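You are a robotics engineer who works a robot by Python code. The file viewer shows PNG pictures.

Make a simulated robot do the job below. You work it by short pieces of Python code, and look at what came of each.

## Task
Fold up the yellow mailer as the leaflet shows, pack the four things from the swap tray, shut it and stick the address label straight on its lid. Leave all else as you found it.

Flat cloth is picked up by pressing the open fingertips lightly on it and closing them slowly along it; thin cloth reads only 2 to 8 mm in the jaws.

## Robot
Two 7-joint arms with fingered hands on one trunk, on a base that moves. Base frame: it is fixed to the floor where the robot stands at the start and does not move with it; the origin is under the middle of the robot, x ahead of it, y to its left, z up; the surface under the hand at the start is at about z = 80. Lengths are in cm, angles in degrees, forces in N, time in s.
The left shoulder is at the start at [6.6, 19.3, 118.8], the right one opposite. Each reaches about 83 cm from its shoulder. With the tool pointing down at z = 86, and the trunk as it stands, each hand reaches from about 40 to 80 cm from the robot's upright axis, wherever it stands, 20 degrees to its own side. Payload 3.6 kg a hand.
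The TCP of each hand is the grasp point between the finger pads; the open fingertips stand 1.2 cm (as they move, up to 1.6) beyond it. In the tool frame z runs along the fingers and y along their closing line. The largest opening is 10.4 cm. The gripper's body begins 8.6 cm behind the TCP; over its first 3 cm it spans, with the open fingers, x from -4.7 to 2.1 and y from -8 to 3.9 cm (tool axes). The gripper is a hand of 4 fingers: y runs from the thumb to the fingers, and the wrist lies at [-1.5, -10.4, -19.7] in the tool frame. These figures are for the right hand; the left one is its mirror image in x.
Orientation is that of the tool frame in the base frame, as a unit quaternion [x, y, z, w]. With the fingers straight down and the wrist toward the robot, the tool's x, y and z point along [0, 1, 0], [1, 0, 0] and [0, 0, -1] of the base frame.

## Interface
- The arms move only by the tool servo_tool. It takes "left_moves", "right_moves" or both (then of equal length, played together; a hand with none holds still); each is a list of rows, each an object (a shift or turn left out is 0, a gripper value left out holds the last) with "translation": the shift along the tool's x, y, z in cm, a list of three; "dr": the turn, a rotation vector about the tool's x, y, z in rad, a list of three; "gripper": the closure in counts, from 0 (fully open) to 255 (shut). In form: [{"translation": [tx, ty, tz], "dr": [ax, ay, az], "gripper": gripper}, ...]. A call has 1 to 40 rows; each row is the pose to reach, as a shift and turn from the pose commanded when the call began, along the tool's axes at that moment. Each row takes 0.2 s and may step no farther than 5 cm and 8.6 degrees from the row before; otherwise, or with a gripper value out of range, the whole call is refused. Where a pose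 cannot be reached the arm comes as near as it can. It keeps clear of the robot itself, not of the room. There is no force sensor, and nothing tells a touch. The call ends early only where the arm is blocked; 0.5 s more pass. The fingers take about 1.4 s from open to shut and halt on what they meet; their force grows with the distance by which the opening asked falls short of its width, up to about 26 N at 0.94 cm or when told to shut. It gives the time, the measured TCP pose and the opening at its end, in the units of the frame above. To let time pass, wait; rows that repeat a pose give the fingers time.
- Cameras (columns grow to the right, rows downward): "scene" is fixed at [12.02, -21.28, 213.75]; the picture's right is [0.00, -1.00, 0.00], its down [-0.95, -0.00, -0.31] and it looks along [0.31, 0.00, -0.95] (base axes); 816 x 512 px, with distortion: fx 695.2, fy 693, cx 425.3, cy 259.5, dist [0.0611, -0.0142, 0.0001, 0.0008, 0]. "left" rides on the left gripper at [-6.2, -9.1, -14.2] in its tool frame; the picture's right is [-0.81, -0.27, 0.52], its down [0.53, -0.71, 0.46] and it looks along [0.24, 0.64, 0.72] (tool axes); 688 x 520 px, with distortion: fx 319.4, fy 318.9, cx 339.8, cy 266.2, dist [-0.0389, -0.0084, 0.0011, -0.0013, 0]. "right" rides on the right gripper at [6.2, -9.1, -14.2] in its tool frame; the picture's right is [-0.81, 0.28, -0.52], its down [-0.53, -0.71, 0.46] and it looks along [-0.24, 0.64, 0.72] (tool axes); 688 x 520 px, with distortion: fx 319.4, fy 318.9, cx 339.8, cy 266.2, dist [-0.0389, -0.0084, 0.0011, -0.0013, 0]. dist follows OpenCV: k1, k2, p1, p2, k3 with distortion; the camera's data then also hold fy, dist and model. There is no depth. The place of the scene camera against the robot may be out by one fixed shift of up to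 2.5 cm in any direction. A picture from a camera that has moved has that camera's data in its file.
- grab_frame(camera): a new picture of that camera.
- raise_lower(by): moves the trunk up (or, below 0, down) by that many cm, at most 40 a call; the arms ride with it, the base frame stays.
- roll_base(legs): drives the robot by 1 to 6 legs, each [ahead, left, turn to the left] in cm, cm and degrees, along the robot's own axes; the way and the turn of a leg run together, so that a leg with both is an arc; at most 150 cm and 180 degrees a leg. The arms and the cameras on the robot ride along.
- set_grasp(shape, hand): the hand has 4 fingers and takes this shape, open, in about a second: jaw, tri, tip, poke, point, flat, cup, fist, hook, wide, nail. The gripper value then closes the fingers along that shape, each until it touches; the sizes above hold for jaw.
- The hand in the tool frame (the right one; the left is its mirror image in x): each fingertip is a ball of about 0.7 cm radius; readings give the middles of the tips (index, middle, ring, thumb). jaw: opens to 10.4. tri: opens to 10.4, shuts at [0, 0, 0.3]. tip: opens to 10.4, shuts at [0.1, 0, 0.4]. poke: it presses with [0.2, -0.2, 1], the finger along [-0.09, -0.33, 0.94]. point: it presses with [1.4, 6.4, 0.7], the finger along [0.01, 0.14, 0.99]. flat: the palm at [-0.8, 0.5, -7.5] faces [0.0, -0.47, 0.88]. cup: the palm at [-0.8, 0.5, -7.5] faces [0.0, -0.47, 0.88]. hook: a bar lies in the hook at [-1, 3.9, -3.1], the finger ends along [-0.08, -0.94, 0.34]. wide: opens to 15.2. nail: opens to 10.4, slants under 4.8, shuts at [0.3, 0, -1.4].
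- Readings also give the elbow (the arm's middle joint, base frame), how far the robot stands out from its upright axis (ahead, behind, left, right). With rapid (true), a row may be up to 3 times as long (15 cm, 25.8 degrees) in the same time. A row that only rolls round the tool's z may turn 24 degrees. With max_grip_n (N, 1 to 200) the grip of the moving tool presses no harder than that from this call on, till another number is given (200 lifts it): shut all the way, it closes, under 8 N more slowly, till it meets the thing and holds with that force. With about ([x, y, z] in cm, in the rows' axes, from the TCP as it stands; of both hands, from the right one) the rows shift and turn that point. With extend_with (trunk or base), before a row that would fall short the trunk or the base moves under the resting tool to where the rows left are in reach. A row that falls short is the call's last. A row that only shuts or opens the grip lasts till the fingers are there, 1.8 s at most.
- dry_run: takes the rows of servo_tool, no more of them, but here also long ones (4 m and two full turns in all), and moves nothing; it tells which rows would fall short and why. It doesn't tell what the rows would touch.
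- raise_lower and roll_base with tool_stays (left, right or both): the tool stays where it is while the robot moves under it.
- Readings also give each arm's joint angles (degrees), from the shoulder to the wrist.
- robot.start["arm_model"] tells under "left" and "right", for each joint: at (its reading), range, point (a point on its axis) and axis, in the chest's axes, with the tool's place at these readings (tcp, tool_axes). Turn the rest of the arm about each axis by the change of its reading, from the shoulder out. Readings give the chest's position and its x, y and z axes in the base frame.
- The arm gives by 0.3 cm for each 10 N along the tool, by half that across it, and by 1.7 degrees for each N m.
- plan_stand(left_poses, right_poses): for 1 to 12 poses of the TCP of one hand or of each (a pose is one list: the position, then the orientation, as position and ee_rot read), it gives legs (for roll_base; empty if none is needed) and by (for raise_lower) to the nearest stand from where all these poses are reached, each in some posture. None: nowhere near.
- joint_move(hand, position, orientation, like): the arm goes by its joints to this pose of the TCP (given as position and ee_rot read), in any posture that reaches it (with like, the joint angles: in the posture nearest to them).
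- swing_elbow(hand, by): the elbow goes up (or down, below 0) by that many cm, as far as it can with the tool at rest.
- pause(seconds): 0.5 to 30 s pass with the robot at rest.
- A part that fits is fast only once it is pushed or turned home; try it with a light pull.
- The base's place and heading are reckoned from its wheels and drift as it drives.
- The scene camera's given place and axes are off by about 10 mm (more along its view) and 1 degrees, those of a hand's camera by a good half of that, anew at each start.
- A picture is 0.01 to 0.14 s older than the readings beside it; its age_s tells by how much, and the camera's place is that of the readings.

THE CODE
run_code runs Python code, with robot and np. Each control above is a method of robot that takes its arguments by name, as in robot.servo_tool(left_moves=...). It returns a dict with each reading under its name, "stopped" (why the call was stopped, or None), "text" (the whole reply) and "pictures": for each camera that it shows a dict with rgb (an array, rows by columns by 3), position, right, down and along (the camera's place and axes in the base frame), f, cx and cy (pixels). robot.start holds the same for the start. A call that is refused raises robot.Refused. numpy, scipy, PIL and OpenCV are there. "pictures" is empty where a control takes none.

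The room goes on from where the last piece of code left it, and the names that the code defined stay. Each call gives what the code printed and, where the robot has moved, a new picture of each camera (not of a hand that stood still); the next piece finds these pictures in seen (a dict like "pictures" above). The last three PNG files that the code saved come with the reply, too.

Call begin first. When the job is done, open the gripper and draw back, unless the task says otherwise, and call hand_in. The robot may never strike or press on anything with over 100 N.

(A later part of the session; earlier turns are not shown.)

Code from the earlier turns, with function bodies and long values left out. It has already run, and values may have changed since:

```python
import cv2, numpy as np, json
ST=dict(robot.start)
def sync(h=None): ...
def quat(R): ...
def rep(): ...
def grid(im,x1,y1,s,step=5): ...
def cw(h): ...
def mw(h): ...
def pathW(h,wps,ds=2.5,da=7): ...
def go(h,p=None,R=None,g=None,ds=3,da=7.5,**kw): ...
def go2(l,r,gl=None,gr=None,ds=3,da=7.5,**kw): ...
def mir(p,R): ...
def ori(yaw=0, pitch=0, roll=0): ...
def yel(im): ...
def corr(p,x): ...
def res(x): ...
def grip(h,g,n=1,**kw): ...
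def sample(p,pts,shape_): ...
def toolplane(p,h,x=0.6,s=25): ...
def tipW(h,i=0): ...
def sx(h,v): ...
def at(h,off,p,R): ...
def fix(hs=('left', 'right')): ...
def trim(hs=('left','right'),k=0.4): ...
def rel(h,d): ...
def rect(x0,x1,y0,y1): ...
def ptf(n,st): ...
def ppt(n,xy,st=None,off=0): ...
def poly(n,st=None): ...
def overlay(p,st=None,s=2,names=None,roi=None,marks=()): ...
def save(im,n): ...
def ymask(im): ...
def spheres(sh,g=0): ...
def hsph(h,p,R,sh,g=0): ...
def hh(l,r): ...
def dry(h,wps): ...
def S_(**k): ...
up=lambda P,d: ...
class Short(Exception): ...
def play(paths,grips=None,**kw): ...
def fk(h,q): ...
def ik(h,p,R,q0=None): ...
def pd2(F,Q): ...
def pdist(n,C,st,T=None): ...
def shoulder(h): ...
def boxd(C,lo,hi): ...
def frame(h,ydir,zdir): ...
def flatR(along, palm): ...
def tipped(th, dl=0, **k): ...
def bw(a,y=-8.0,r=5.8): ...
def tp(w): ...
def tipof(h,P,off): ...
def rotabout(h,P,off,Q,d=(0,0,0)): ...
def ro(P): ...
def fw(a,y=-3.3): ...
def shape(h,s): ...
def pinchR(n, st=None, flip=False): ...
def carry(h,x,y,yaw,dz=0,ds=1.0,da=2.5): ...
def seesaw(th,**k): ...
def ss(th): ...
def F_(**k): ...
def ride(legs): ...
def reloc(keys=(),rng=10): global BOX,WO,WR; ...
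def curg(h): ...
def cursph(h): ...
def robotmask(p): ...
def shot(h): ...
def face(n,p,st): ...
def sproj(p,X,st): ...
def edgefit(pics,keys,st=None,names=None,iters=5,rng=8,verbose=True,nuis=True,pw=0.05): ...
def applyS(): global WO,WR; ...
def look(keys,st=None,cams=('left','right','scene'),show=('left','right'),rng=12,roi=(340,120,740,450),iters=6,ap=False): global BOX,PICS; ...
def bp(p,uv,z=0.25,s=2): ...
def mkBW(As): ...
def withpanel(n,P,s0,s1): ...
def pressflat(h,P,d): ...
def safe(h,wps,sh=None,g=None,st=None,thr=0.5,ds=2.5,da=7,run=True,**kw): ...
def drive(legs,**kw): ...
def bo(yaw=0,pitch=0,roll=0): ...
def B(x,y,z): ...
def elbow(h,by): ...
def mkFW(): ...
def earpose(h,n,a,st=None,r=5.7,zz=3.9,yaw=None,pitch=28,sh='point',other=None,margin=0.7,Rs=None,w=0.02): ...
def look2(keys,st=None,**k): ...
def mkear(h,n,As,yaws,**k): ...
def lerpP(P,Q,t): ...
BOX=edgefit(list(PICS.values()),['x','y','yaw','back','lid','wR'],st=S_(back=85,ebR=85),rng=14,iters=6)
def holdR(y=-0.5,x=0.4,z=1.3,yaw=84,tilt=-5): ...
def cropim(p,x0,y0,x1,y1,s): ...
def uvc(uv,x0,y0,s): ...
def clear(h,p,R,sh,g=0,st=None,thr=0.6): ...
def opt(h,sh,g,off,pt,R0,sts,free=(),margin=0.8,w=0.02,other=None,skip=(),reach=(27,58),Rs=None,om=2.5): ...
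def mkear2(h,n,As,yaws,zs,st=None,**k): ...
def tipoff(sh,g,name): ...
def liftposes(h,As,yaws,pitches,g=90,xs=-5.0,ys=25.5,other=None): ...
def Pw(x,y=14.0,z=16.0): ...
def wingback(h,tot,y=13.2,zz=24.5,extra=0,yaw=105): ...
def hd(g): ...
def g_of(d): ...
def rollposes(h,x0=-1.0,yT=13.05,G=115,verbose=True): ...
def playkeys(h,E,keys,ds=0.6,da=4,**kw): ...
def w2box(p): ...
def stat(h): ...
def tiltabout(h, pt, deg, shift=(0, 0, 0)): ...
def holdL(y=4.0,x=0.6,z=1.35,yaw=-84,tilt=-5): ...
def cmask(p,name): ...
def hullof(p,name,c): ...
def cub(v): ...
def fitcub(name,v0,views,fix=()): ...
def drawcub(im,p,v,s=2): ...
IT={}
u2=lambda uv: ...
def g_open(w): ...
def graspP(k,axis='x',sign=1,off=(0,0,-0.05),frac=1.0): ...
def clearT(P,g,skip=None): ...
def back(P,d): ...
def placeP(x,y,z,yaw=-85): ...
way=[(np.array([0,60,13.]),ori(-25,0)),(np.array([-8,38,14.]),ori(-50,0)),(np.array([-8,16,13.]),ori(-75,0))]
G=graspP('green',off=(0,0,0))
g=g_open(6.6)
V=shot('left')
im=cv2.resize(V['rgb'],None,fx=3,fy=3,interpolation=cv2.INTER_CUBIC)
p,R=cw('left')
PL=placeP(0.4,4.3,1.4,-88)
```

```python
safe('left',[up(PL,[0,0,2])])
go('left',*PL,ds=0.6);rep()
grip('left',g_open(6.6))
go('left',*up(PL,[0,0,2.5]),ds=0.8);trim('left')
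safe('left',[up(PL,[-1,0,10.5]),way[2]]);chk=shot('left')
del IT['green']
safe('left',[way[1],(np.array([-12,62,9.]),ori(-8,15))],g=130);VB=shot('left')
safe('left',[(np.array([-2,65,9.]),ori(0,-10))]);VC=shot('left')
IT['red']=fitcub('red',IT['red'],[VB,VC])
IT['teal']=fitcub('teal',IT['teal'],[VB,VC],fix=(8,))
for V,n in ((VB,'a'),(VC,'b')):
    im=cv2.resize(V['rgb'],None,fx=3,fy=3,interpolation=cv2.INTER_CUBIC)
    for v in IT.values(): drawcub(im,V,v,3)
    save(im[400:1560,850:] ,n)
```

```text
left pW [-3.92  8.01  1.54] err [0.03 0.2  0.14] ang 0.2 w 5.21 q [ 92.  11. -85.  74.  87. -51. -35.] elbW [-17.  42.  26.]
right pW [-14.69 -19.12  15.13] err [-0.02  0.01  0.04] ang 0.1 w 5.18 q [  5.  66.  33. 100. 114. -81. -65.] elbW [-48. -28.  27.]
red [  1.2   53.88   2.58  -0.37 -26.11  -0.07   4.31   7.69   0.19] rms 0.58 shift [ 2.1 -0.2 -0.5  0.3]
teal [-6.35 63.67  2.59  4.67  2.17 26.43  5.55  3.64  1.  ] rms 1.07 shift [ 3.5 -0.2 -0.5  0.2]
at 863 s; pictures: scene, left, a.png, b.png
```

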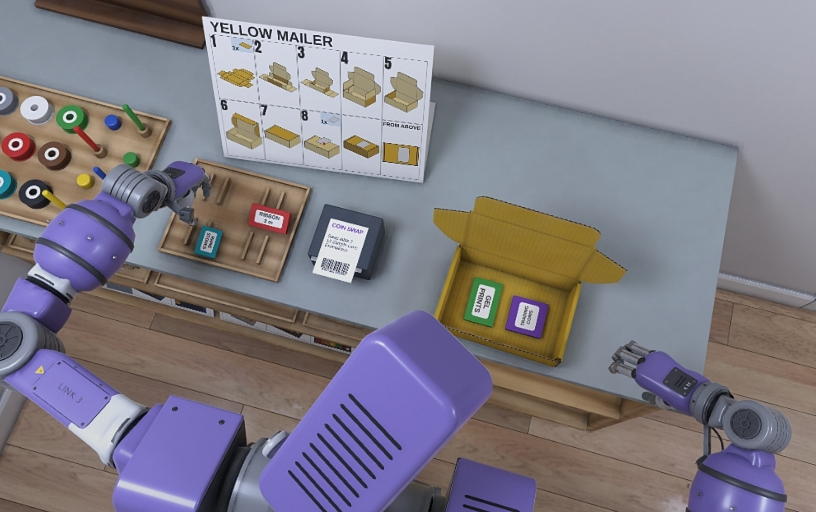

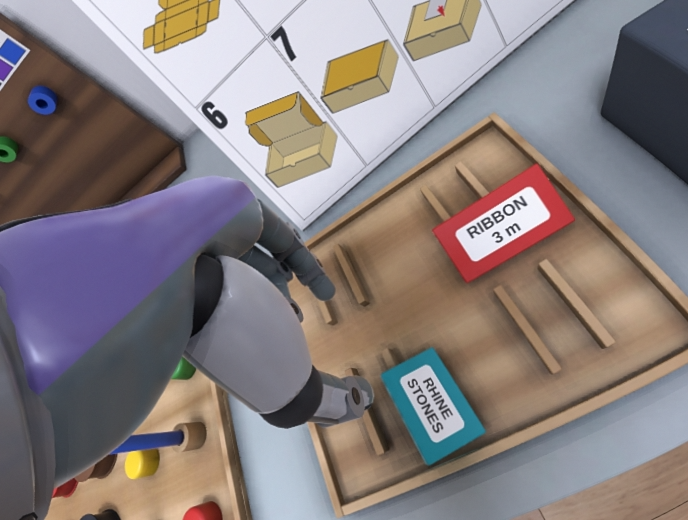

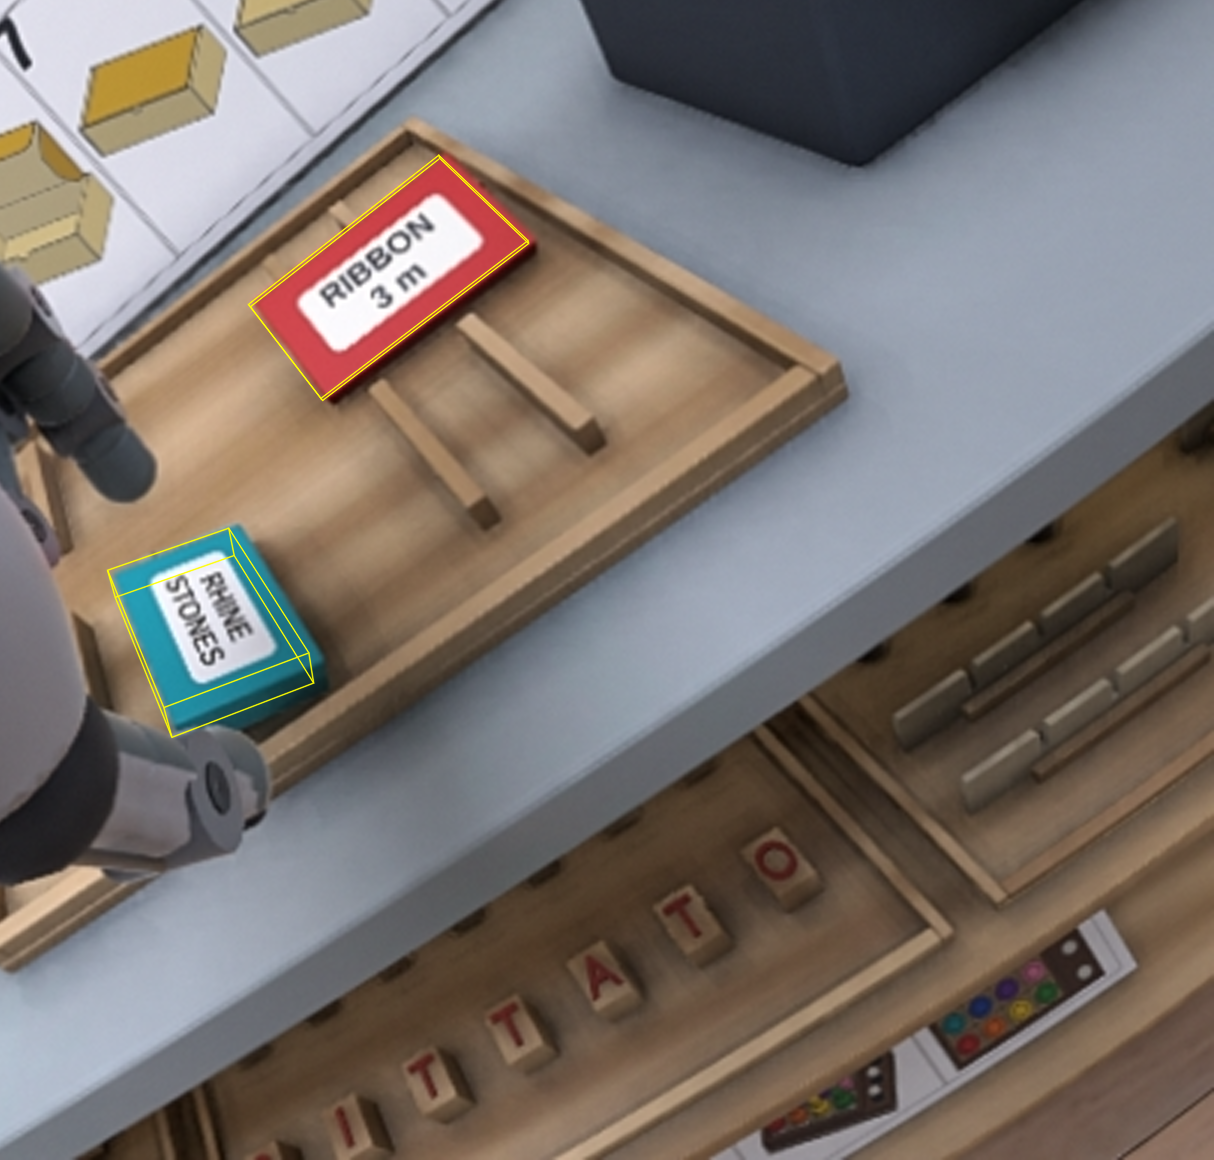

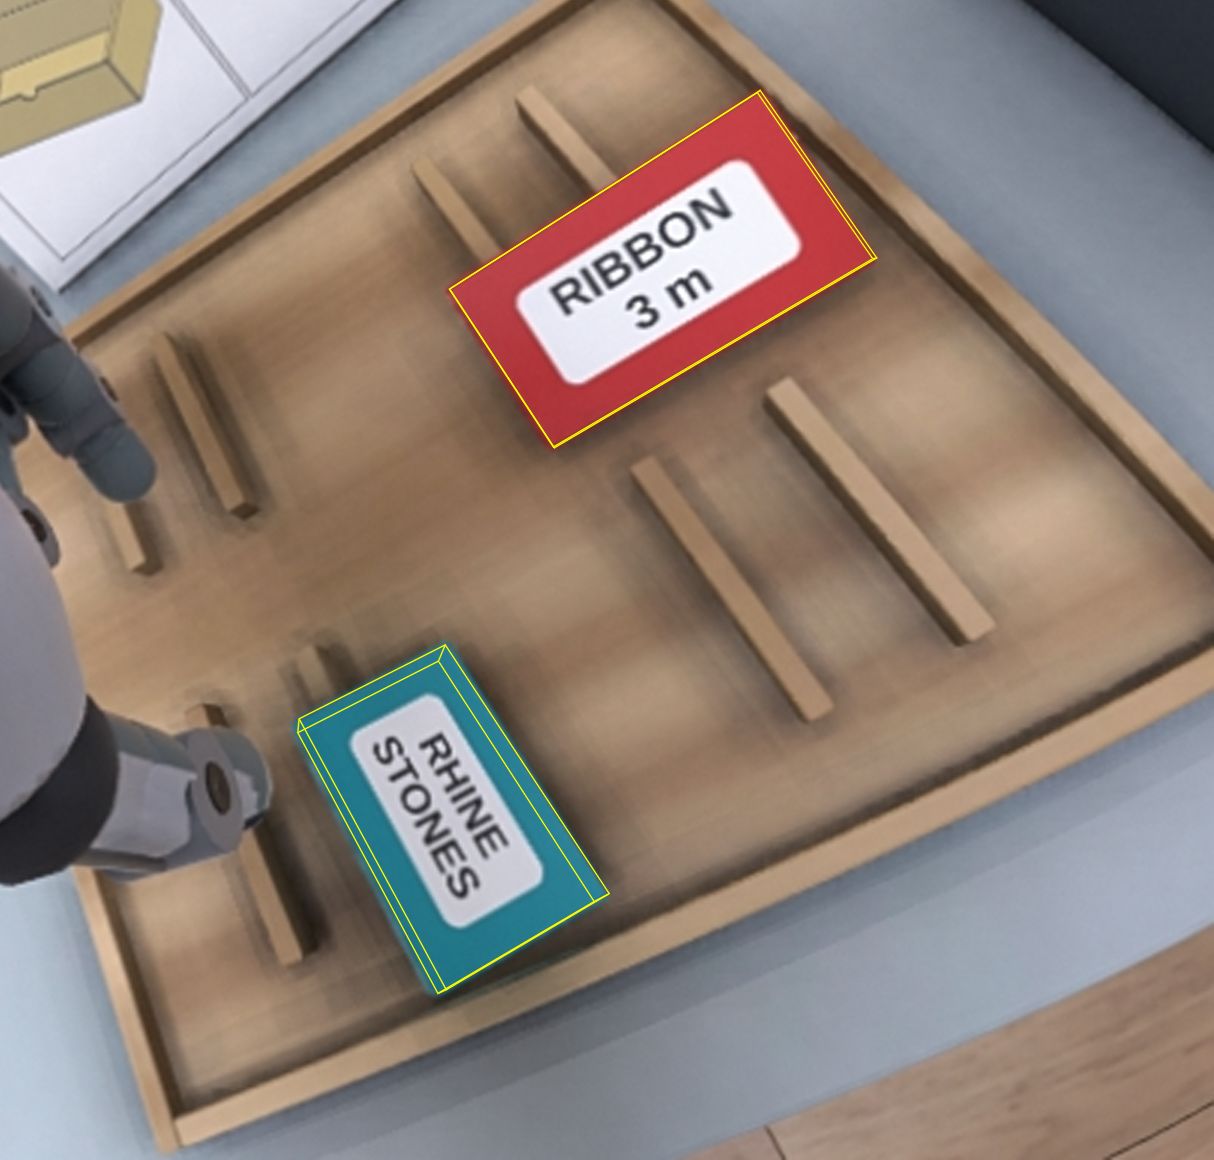

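```python
IT['red']=np.array([1.45,53.8,2.1,-0.4,-24,0,4.3,7.75,0.9]);IT['teal']=np.array([-6.4,63.66,2.12,3.3,-0.5,23.5,5.6,3.75,1.0])
G=graspP('red','y',-1,off=(0.6,0,0.0));g=g_open(8.7);print(G[0],g,clearT(G,g),ik('left',*G))
c=clearT(G,g);assert all(v[1]>-0.03 for v in c.values()),c
safe('left',[(np.array([-2,57,10.]),ori(-50,0)),back(G,6),back(G,2.5)],g=g)
go('left',*G,ds=0.7);rep()
print(tipW('left',0),tipW('left',3))
V=shot('left');im=cv2.resize(V['rgb'],None,fx=3,fy=3,interpolation=cv2.INTER_CUBIC)
for v in IT.values(): drawcub(im,V,v,3)
save(im[450:1560,600:1800],'a')
```

```text
[ 1.86 53.8   2.65] 28.57142857142863 {'rimR': ('idxT', np.float64(0.2)), 'red': ('idx', np.float64(0.42))} (array([  69.,   63.,  -51.,   78.,  111.,  -58., -104.]), 0.0, array([-33.,  66.,  27.]))
left pW [ 1.83 53.73  2.63] err [-0.04 -0.07 -0.02] ang 0.2 w 9.41 q [  79.   66.  -67.   78.  119.  -53. -106.] elbW [-32.  67.  29.]
right pW [-14.67 -19.12  15.12] err [-0.    0.01  0.03] ang 0.1 w 5.18 q [  5.  66.  34. 100. 114. -82. -64.] elbW [-48. -28.  26.]
[ 1.96 48.41  2.25] [ 2.02 59.07  2.38]
at 868 s; pictures: scene, left, a.png
```

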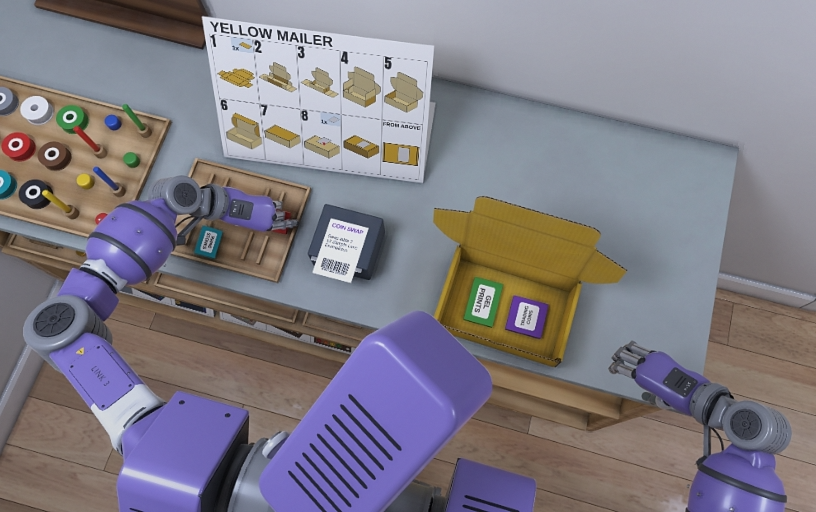

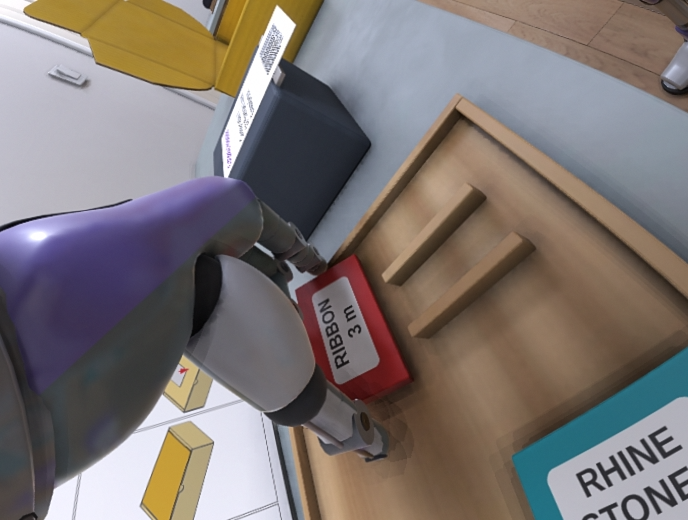

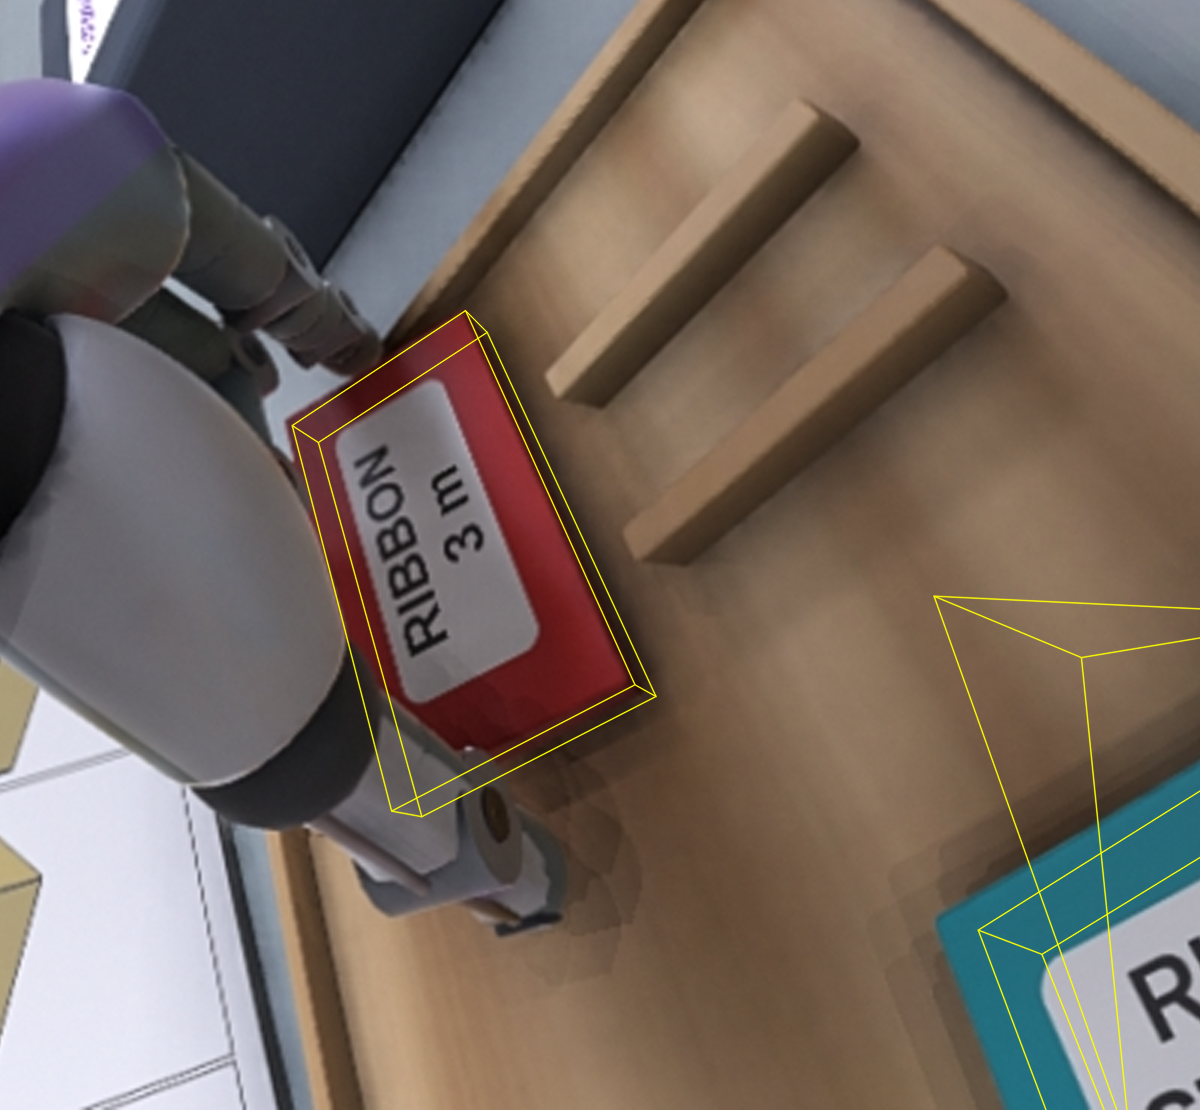

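```python
grip('left',255,max_grip_n=7);print(ST['left_gripper_width'],ST['left_fingertips'])
p,R=cw('left');go('left',p+[0,0,4],R,ds=0.8)
print(ST['left_gripper_width']);rep()
```

```text
7.87 [[0.01, 4.63, 0.54], [0.89, -0.41, -5.26], [2.54, -0.7, -6.0], [0.03, -4.35, 0.29]]
7.86
left pW [ 1.74 53.74  6.73] err [-0.12 -0.06  0.08] ang 0.2 w 7.86 q [  82.   68.  -65.   82.  117.  -56. -101.] elbW [-33.  68.  31.]
right pW [-14.68 -19.14  15.11] err [-0.01 -0.    0.02] ang 0.1 w 5.18 q [  5.  66.  34. 100. 114. -82. -64.] elbW [-48. -28.  26.]
at 871 s; pictures: scene, left
```

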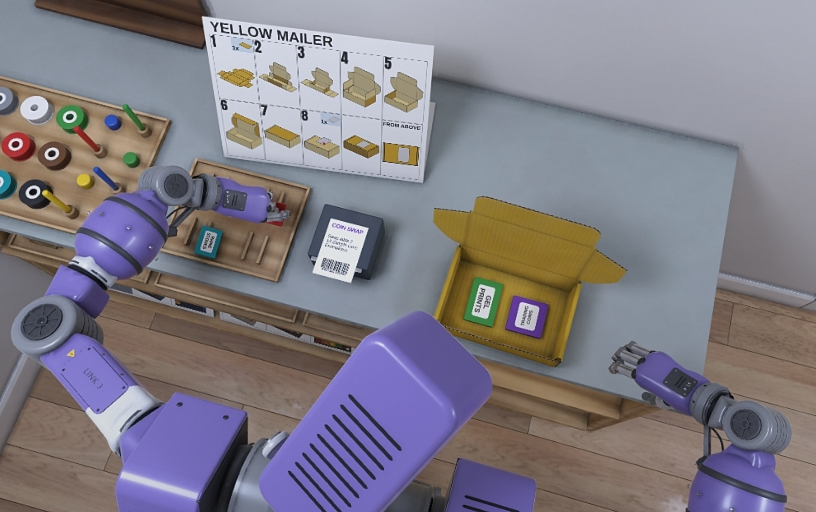

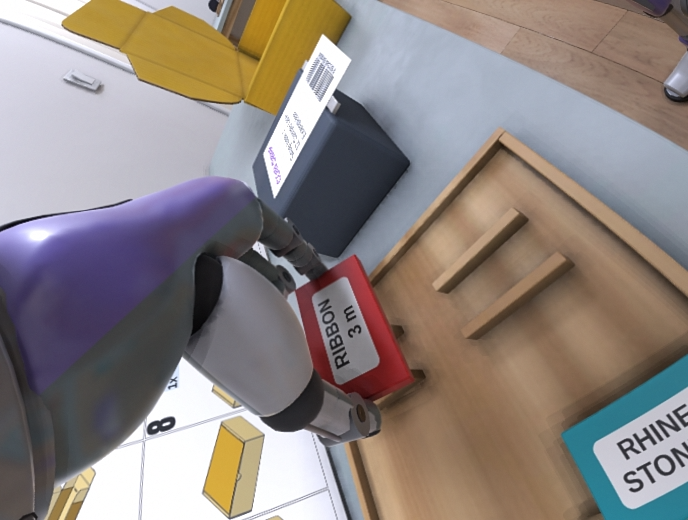

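```python
PL=placeP(0.3,4.9,2.25,-8)
print(clear('left',*PL,'tip',g_open(8.6),thr=1.0),ik('left',*PL))
safe('left',[(np.array([-2,55,14.]),ori(-75,0)),way[1],(np.array([-8,16,13.]),ori(-35,0)),up(PL,[-1,0,10])],ds=2.2);print(ST['left_gripper_width']);rep()
assert ST['left_gripper_width']>7
safe('left',[up(PL,[0,0,2])])
go('left',*PL,ds=0.6);rep()
grip('left',g_open(8.6))
go('left',*up(PL,[0,0,2.5]),ds=0.8);trim('left')
safe('left',[up(PL,[-1,0,10.5]),(np.array([-9,18,13.]),ori(-45,0))])
del IT['red']
```

```text
[] (array([ 77.,   5., -75.,  95.,  16., -87.,  67.]), 0.0, array([-21.,  40.,  18.]))
7.83
left pW [-5.18  8.3  11.98] err [-0.1  -0.07 -0.16] ang 0.1 w 7.83 q [ 95.   6. -80. 103.  33. -95.  77.] elbW [-16.  40.  27.]
right pW [-14.68 -19.14  15.11] err [-0.01 -0.    0.02] ang 0.1 w 5.18 q [  5.  66.  34. 100. 114. -81. -65.] elbW [-48. -28.  27.]
left pW [-3.88  8.54  2.41] err [0.14 0.12 0.16] ang 0.2 w 7.83 q [ 88.   7. -87.  94.  25. -83.  78.] elbW [-18.  40.  23.]
right pW [-14.67 -19.12  15.11] err [-0.    0.01  0.02] ang 0.1 w 5.18 q [  5.  66.  34. 100. 114. -81. -65.] elbW [-48. -28.  26.]
at 885 s; pictures: scene, left
```

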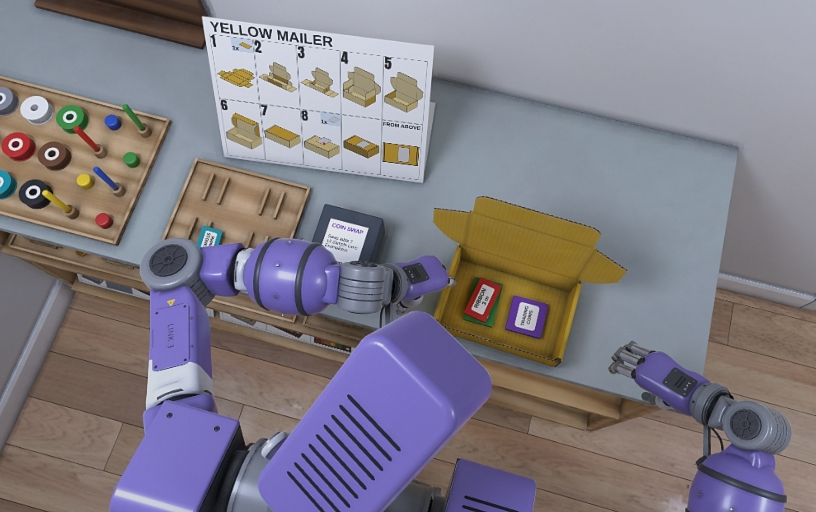

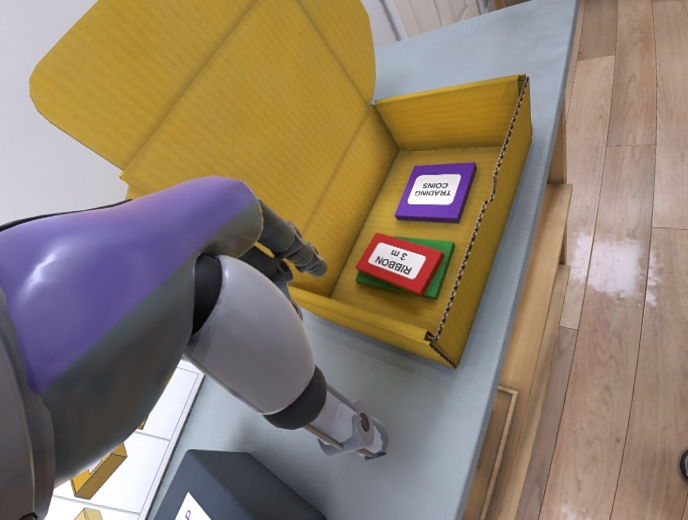

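```python
G=graspP('teal','x',1,off=(0,0.55,0.0));g=g_open(6.6);print(G[0],g,clearT(G,g),ik('left',*G))
c=clearT(G,g);assert all(v[1]>-0.03 for v in c.values()),c
safe('left',[way[1],(np.array([-7,56,12.]),ori(-10,0)),back(G,6),back(G,2.5)],g=g)
go('left',*G,ds=0.7);rep()
print(tipW('left',0),tipW('left',3))
V=shot('left');im=cv2.resize(V['rgb'],None,fx=3,fy=3,interpolation=cv2.INTER_CUBIC)
for v in IT.values(): drawcub(im,V,v,3)
save(im[450:1560,600:1800],'a')
```

```text
[-6.43 64.03  2.64] 90.4819277108434 {'rimF': ('thbT', np.float64(0.21)), 'rail64.95,-7.8': ('idxT', np.float64(0.19)), 'teal': ('idx', np.float64(0.36))} (array([ 83.,  82., -86., 114.,  23., -57.,  57.]), 0.0, array([-39.,  70.,  34.]))
left pW [-6.45 64.16  2.82] err [-0.02  0.13  0.18] ang 0.1 w 6.7 q [ 80.  82. -82. 115.  23. -58.  56.] elbW [-39.  70.  34.]
right pW [-14.69 -19.15  15.12] err [-0.03 -0.02  0.03] ang 0.2 w 5.18 q [  5.  66.  34. 100. 114. -82. -65.] elbW [-48. -28.  26.]
[-2.44 64.53  2.48] [-10.58  64.03   2.52]
at 891 s; pictures: scene, left, a.png
```

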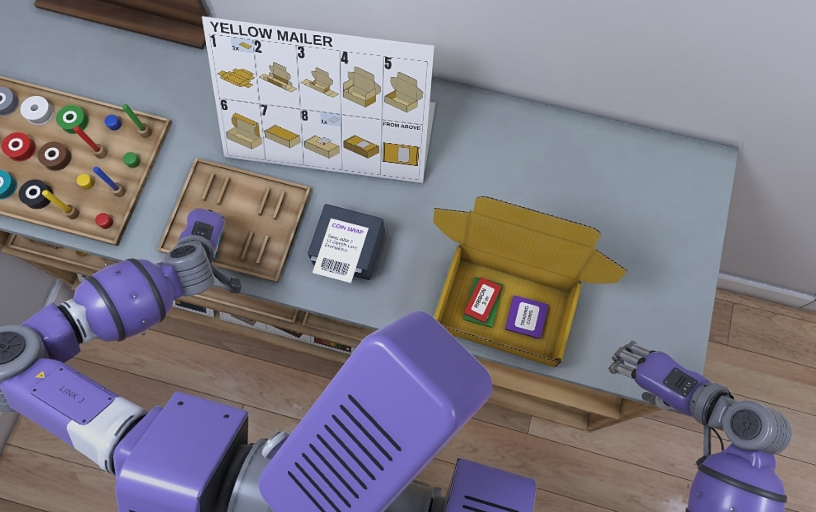

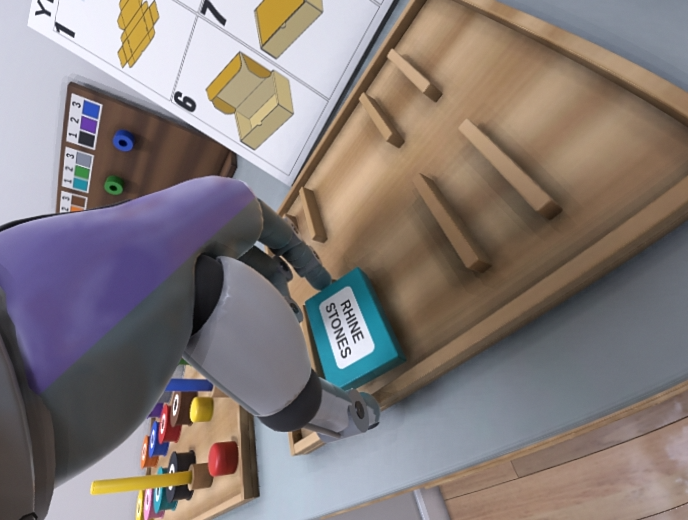

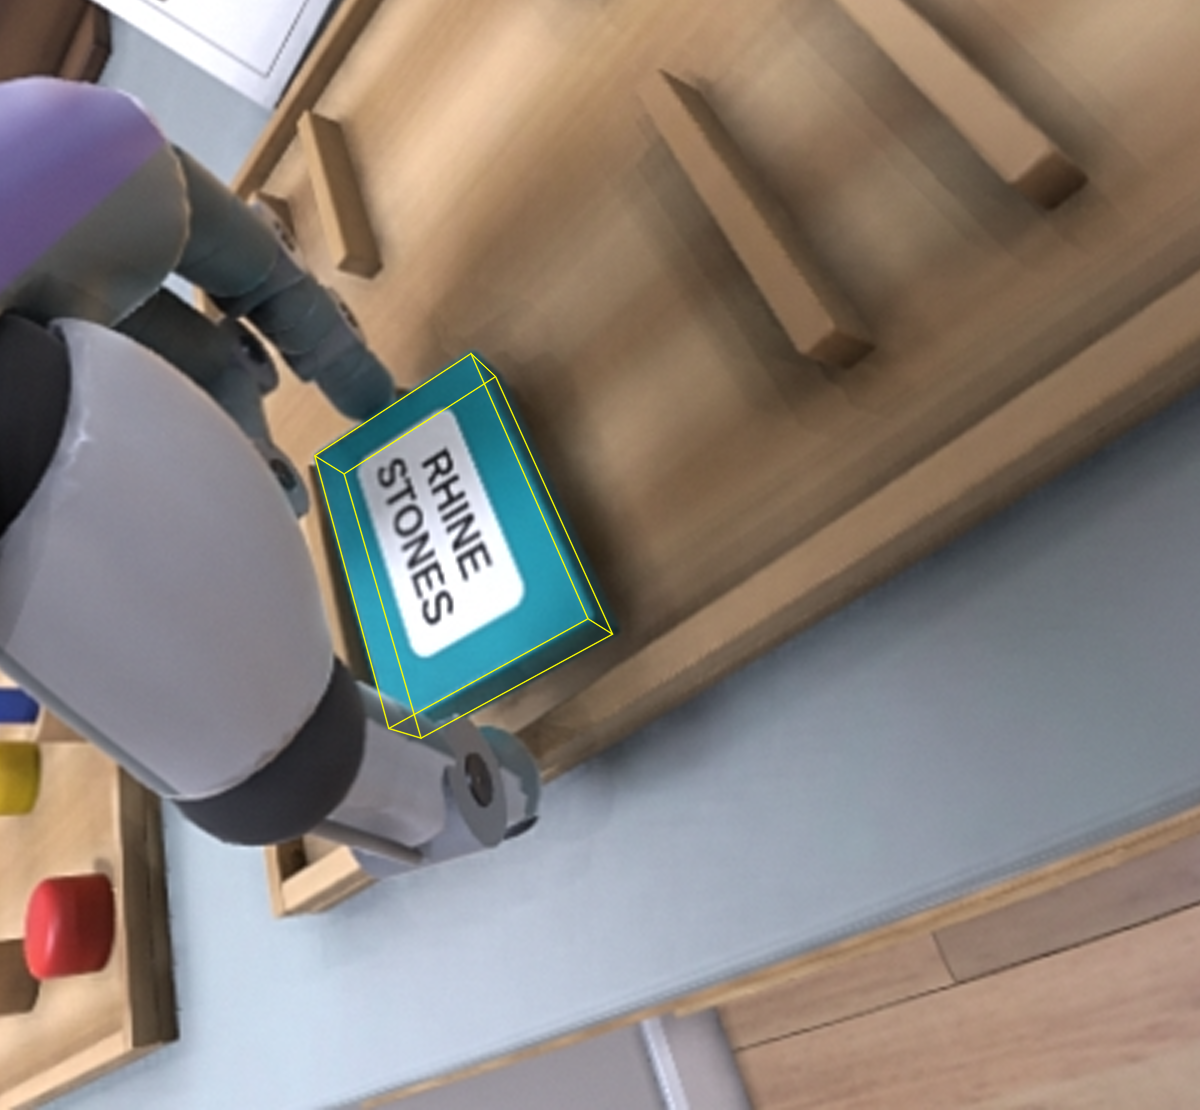

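```python
go('left',*up(G,[0,-0.08,-0.12]))
grip('left',255,max_grip_n=7);print(ST['left_gripper_width'],ST['left_fingertips'])
p,R=cw('left');go('left',p+[0,0,4],R,ds=0.8)
print(ST['left_gripper_width']);rep()
```

```text
5.38 [[-0.02, 3.52, 0.41], [0.89, -0.39, -5.12], [2.41, -0.69, -6.07], [-0.03, -3.44, 0.32]]
5.34
left pW [-6.42 64.03  6.64] err [0.01 0.08 0.12] ang 0.1 w 5.34 q [ 83.  85. -79. 118.  30. -61.  51.] elbW [-40.  71.  35.]
right pW [-14.74 -19.15  15.1 ] err [-0.08 -0.02  0.01] ang 0.2 w 5.18 q [  5.  66.  34. 100. 114. -82. -65.] elbW [-48. -28.  26.]
at 894 s; pictures: scene, left
```

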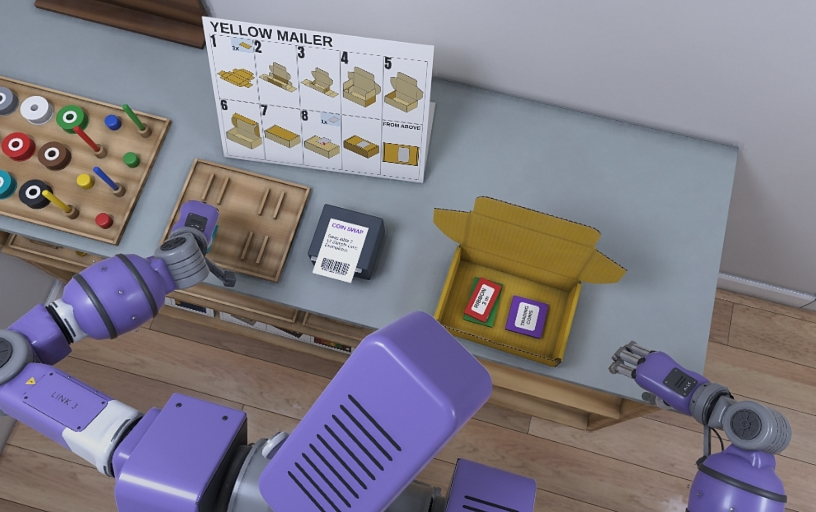

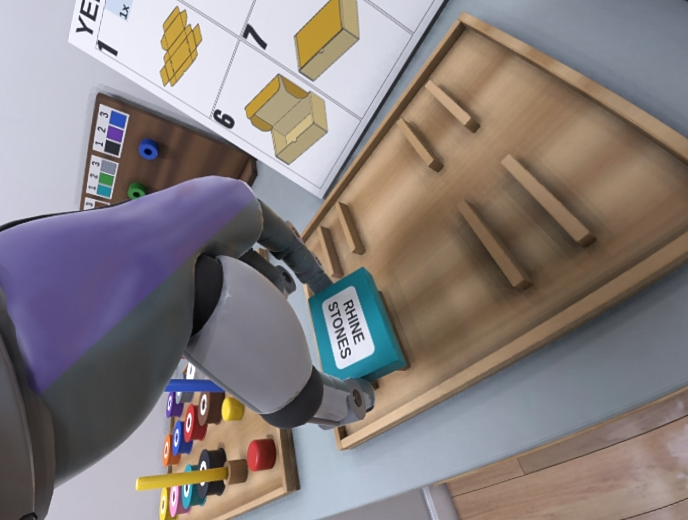

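```python
PL=placeP(0.5,-4.3,2.25,-88)
safe('left',[(np.array([-6,58,13.]),ori(-15,0)),way[1],way[2],up(PL,[-1,0,10])],ds=2.2);print(ST['left_gripper_width'])
assert ST['left_gripper_width']>5
safe('left',[up(PL,[0,0,2])])
go('left',*PL,ds=0.6);rep()
grip('left',g_open(6.4),max_grip_n=200)
go('left',*up(PL,[0,0,2.5]),ds=0.8);trim('left')
safe('left',[up(PL,[-1,0,10.5]),(np.array([-10,20,13.]),ori(-50,0))])
IT={}
look(['x','y','yaw','back','lid','wL','wR'],show=('left','scene'))
```

```text
5.28
left pW [-4.27 -0.81  2.45] err [-0.   -0.03  0.2 ] ang 0.1 w 5.29 q [ 94.  -4. -84.  60.  85. -52. -33.] elbW [-17.  34.  26.]
right pW [-14.77 -19.15  15.1 ] err [-0.1  -0.02  0.01] ang 0.2 w 5.18 q [  5.  66.  34. 100. 114. -82. -65.] elbW [-48. -28.  27.]
{'x': -4.59, 'y': 3.64, 'yaw': -3.11, 'back': 87.96, 'lid': -3.16, 'wL': -1.58, 'wR': 6.87, 'sx': -0.42, 'sy': 0.03, 'syaw': 0.52} n 897 med 0.84
at 910 s; pictures: scene, left, a.png, b.png
```

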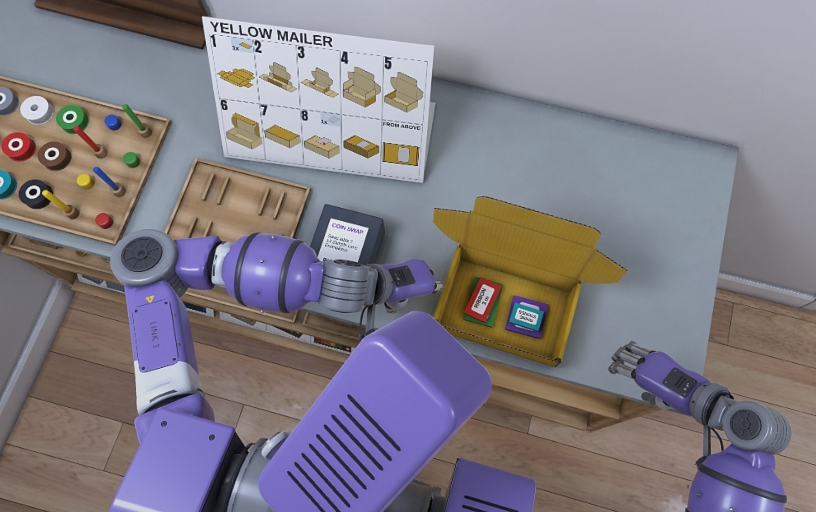

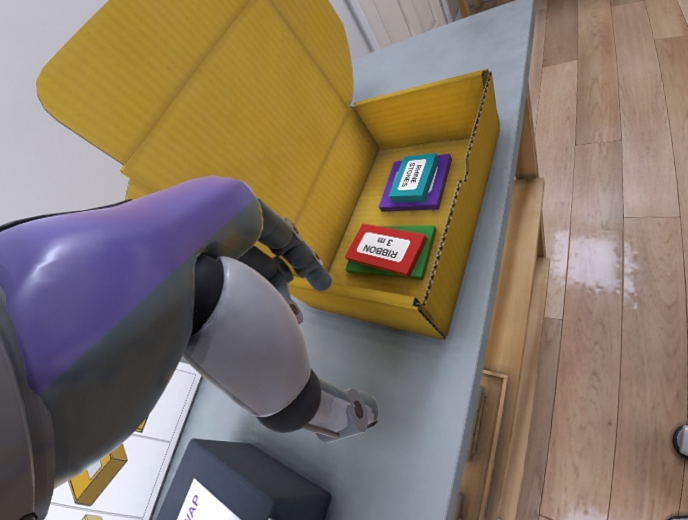

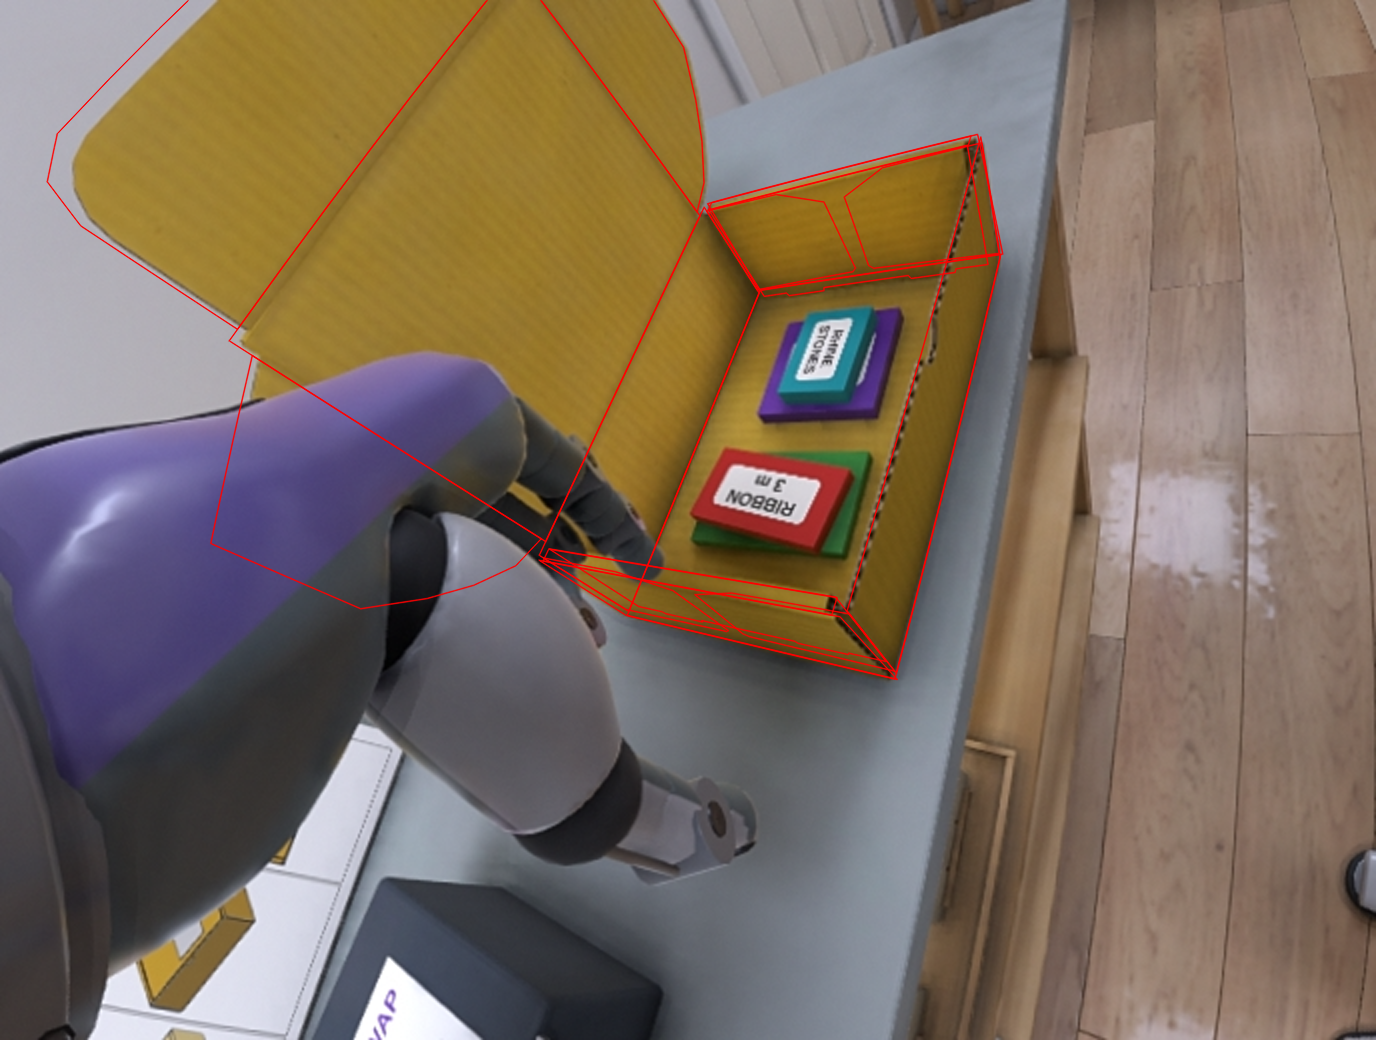

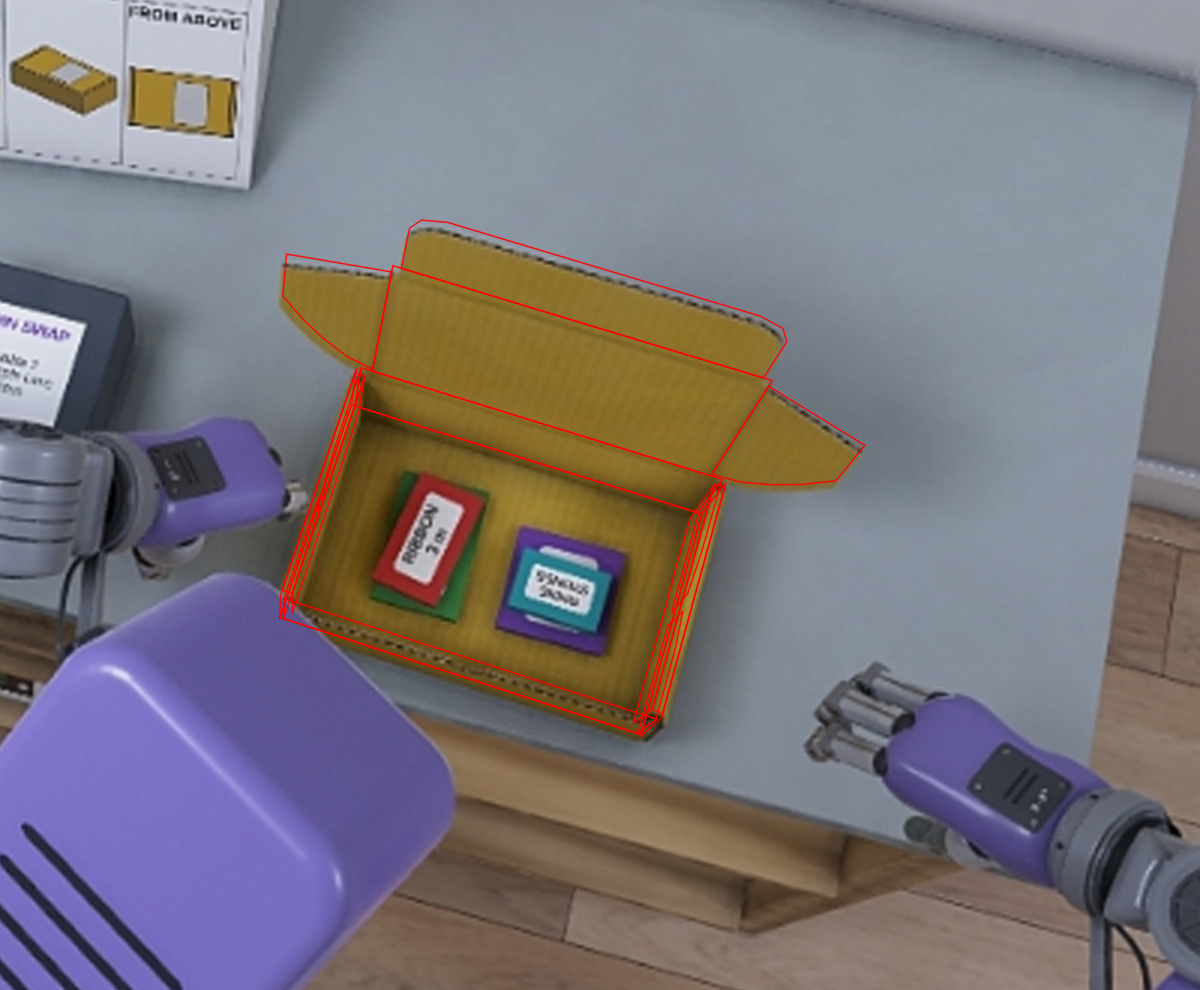

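```python
BOX.update(back=85,lid=0,wL=0,wR=8)
safe('left',[(np.array([-17,40,15.]),ori(-50,10))])
shape('left','point')
drive([[-2,-22,0]]);sync('left');sync('right');rep()
safe('right',[(np.array([-12,-22,14.]),ori(75,5))])
look(['x','y','yaw','back'],show=('left','right'),ap=True)
```

```text
[] chestW [-49.54  -1.41  38.88] heading -0.0
left pW [-19.39  18.27  15.37] err [0. 0. 0.] ang 0.0 w 0.0 q [ 98.  96. -84. 144.  80. -33.  -0.] elbW [-48.  49.  38.]
right pW [-16.62 -40.79  14.99] err [0. 0. 0.] ang 0.0 w 5.18 q [  5.  66.  34. 100. 114. -82. -64.] elbW [-50. -50.  26.]
{'x': -4.6, 'y': 3.31, 'yaw': -2.63, 'back': 85.57, 'sx': -0.5, 'sy': 0.39, 'syaw': -0.15} n 961 med 0.85
at 919 s; pictures: scene, right, left, a.png, b.png
```

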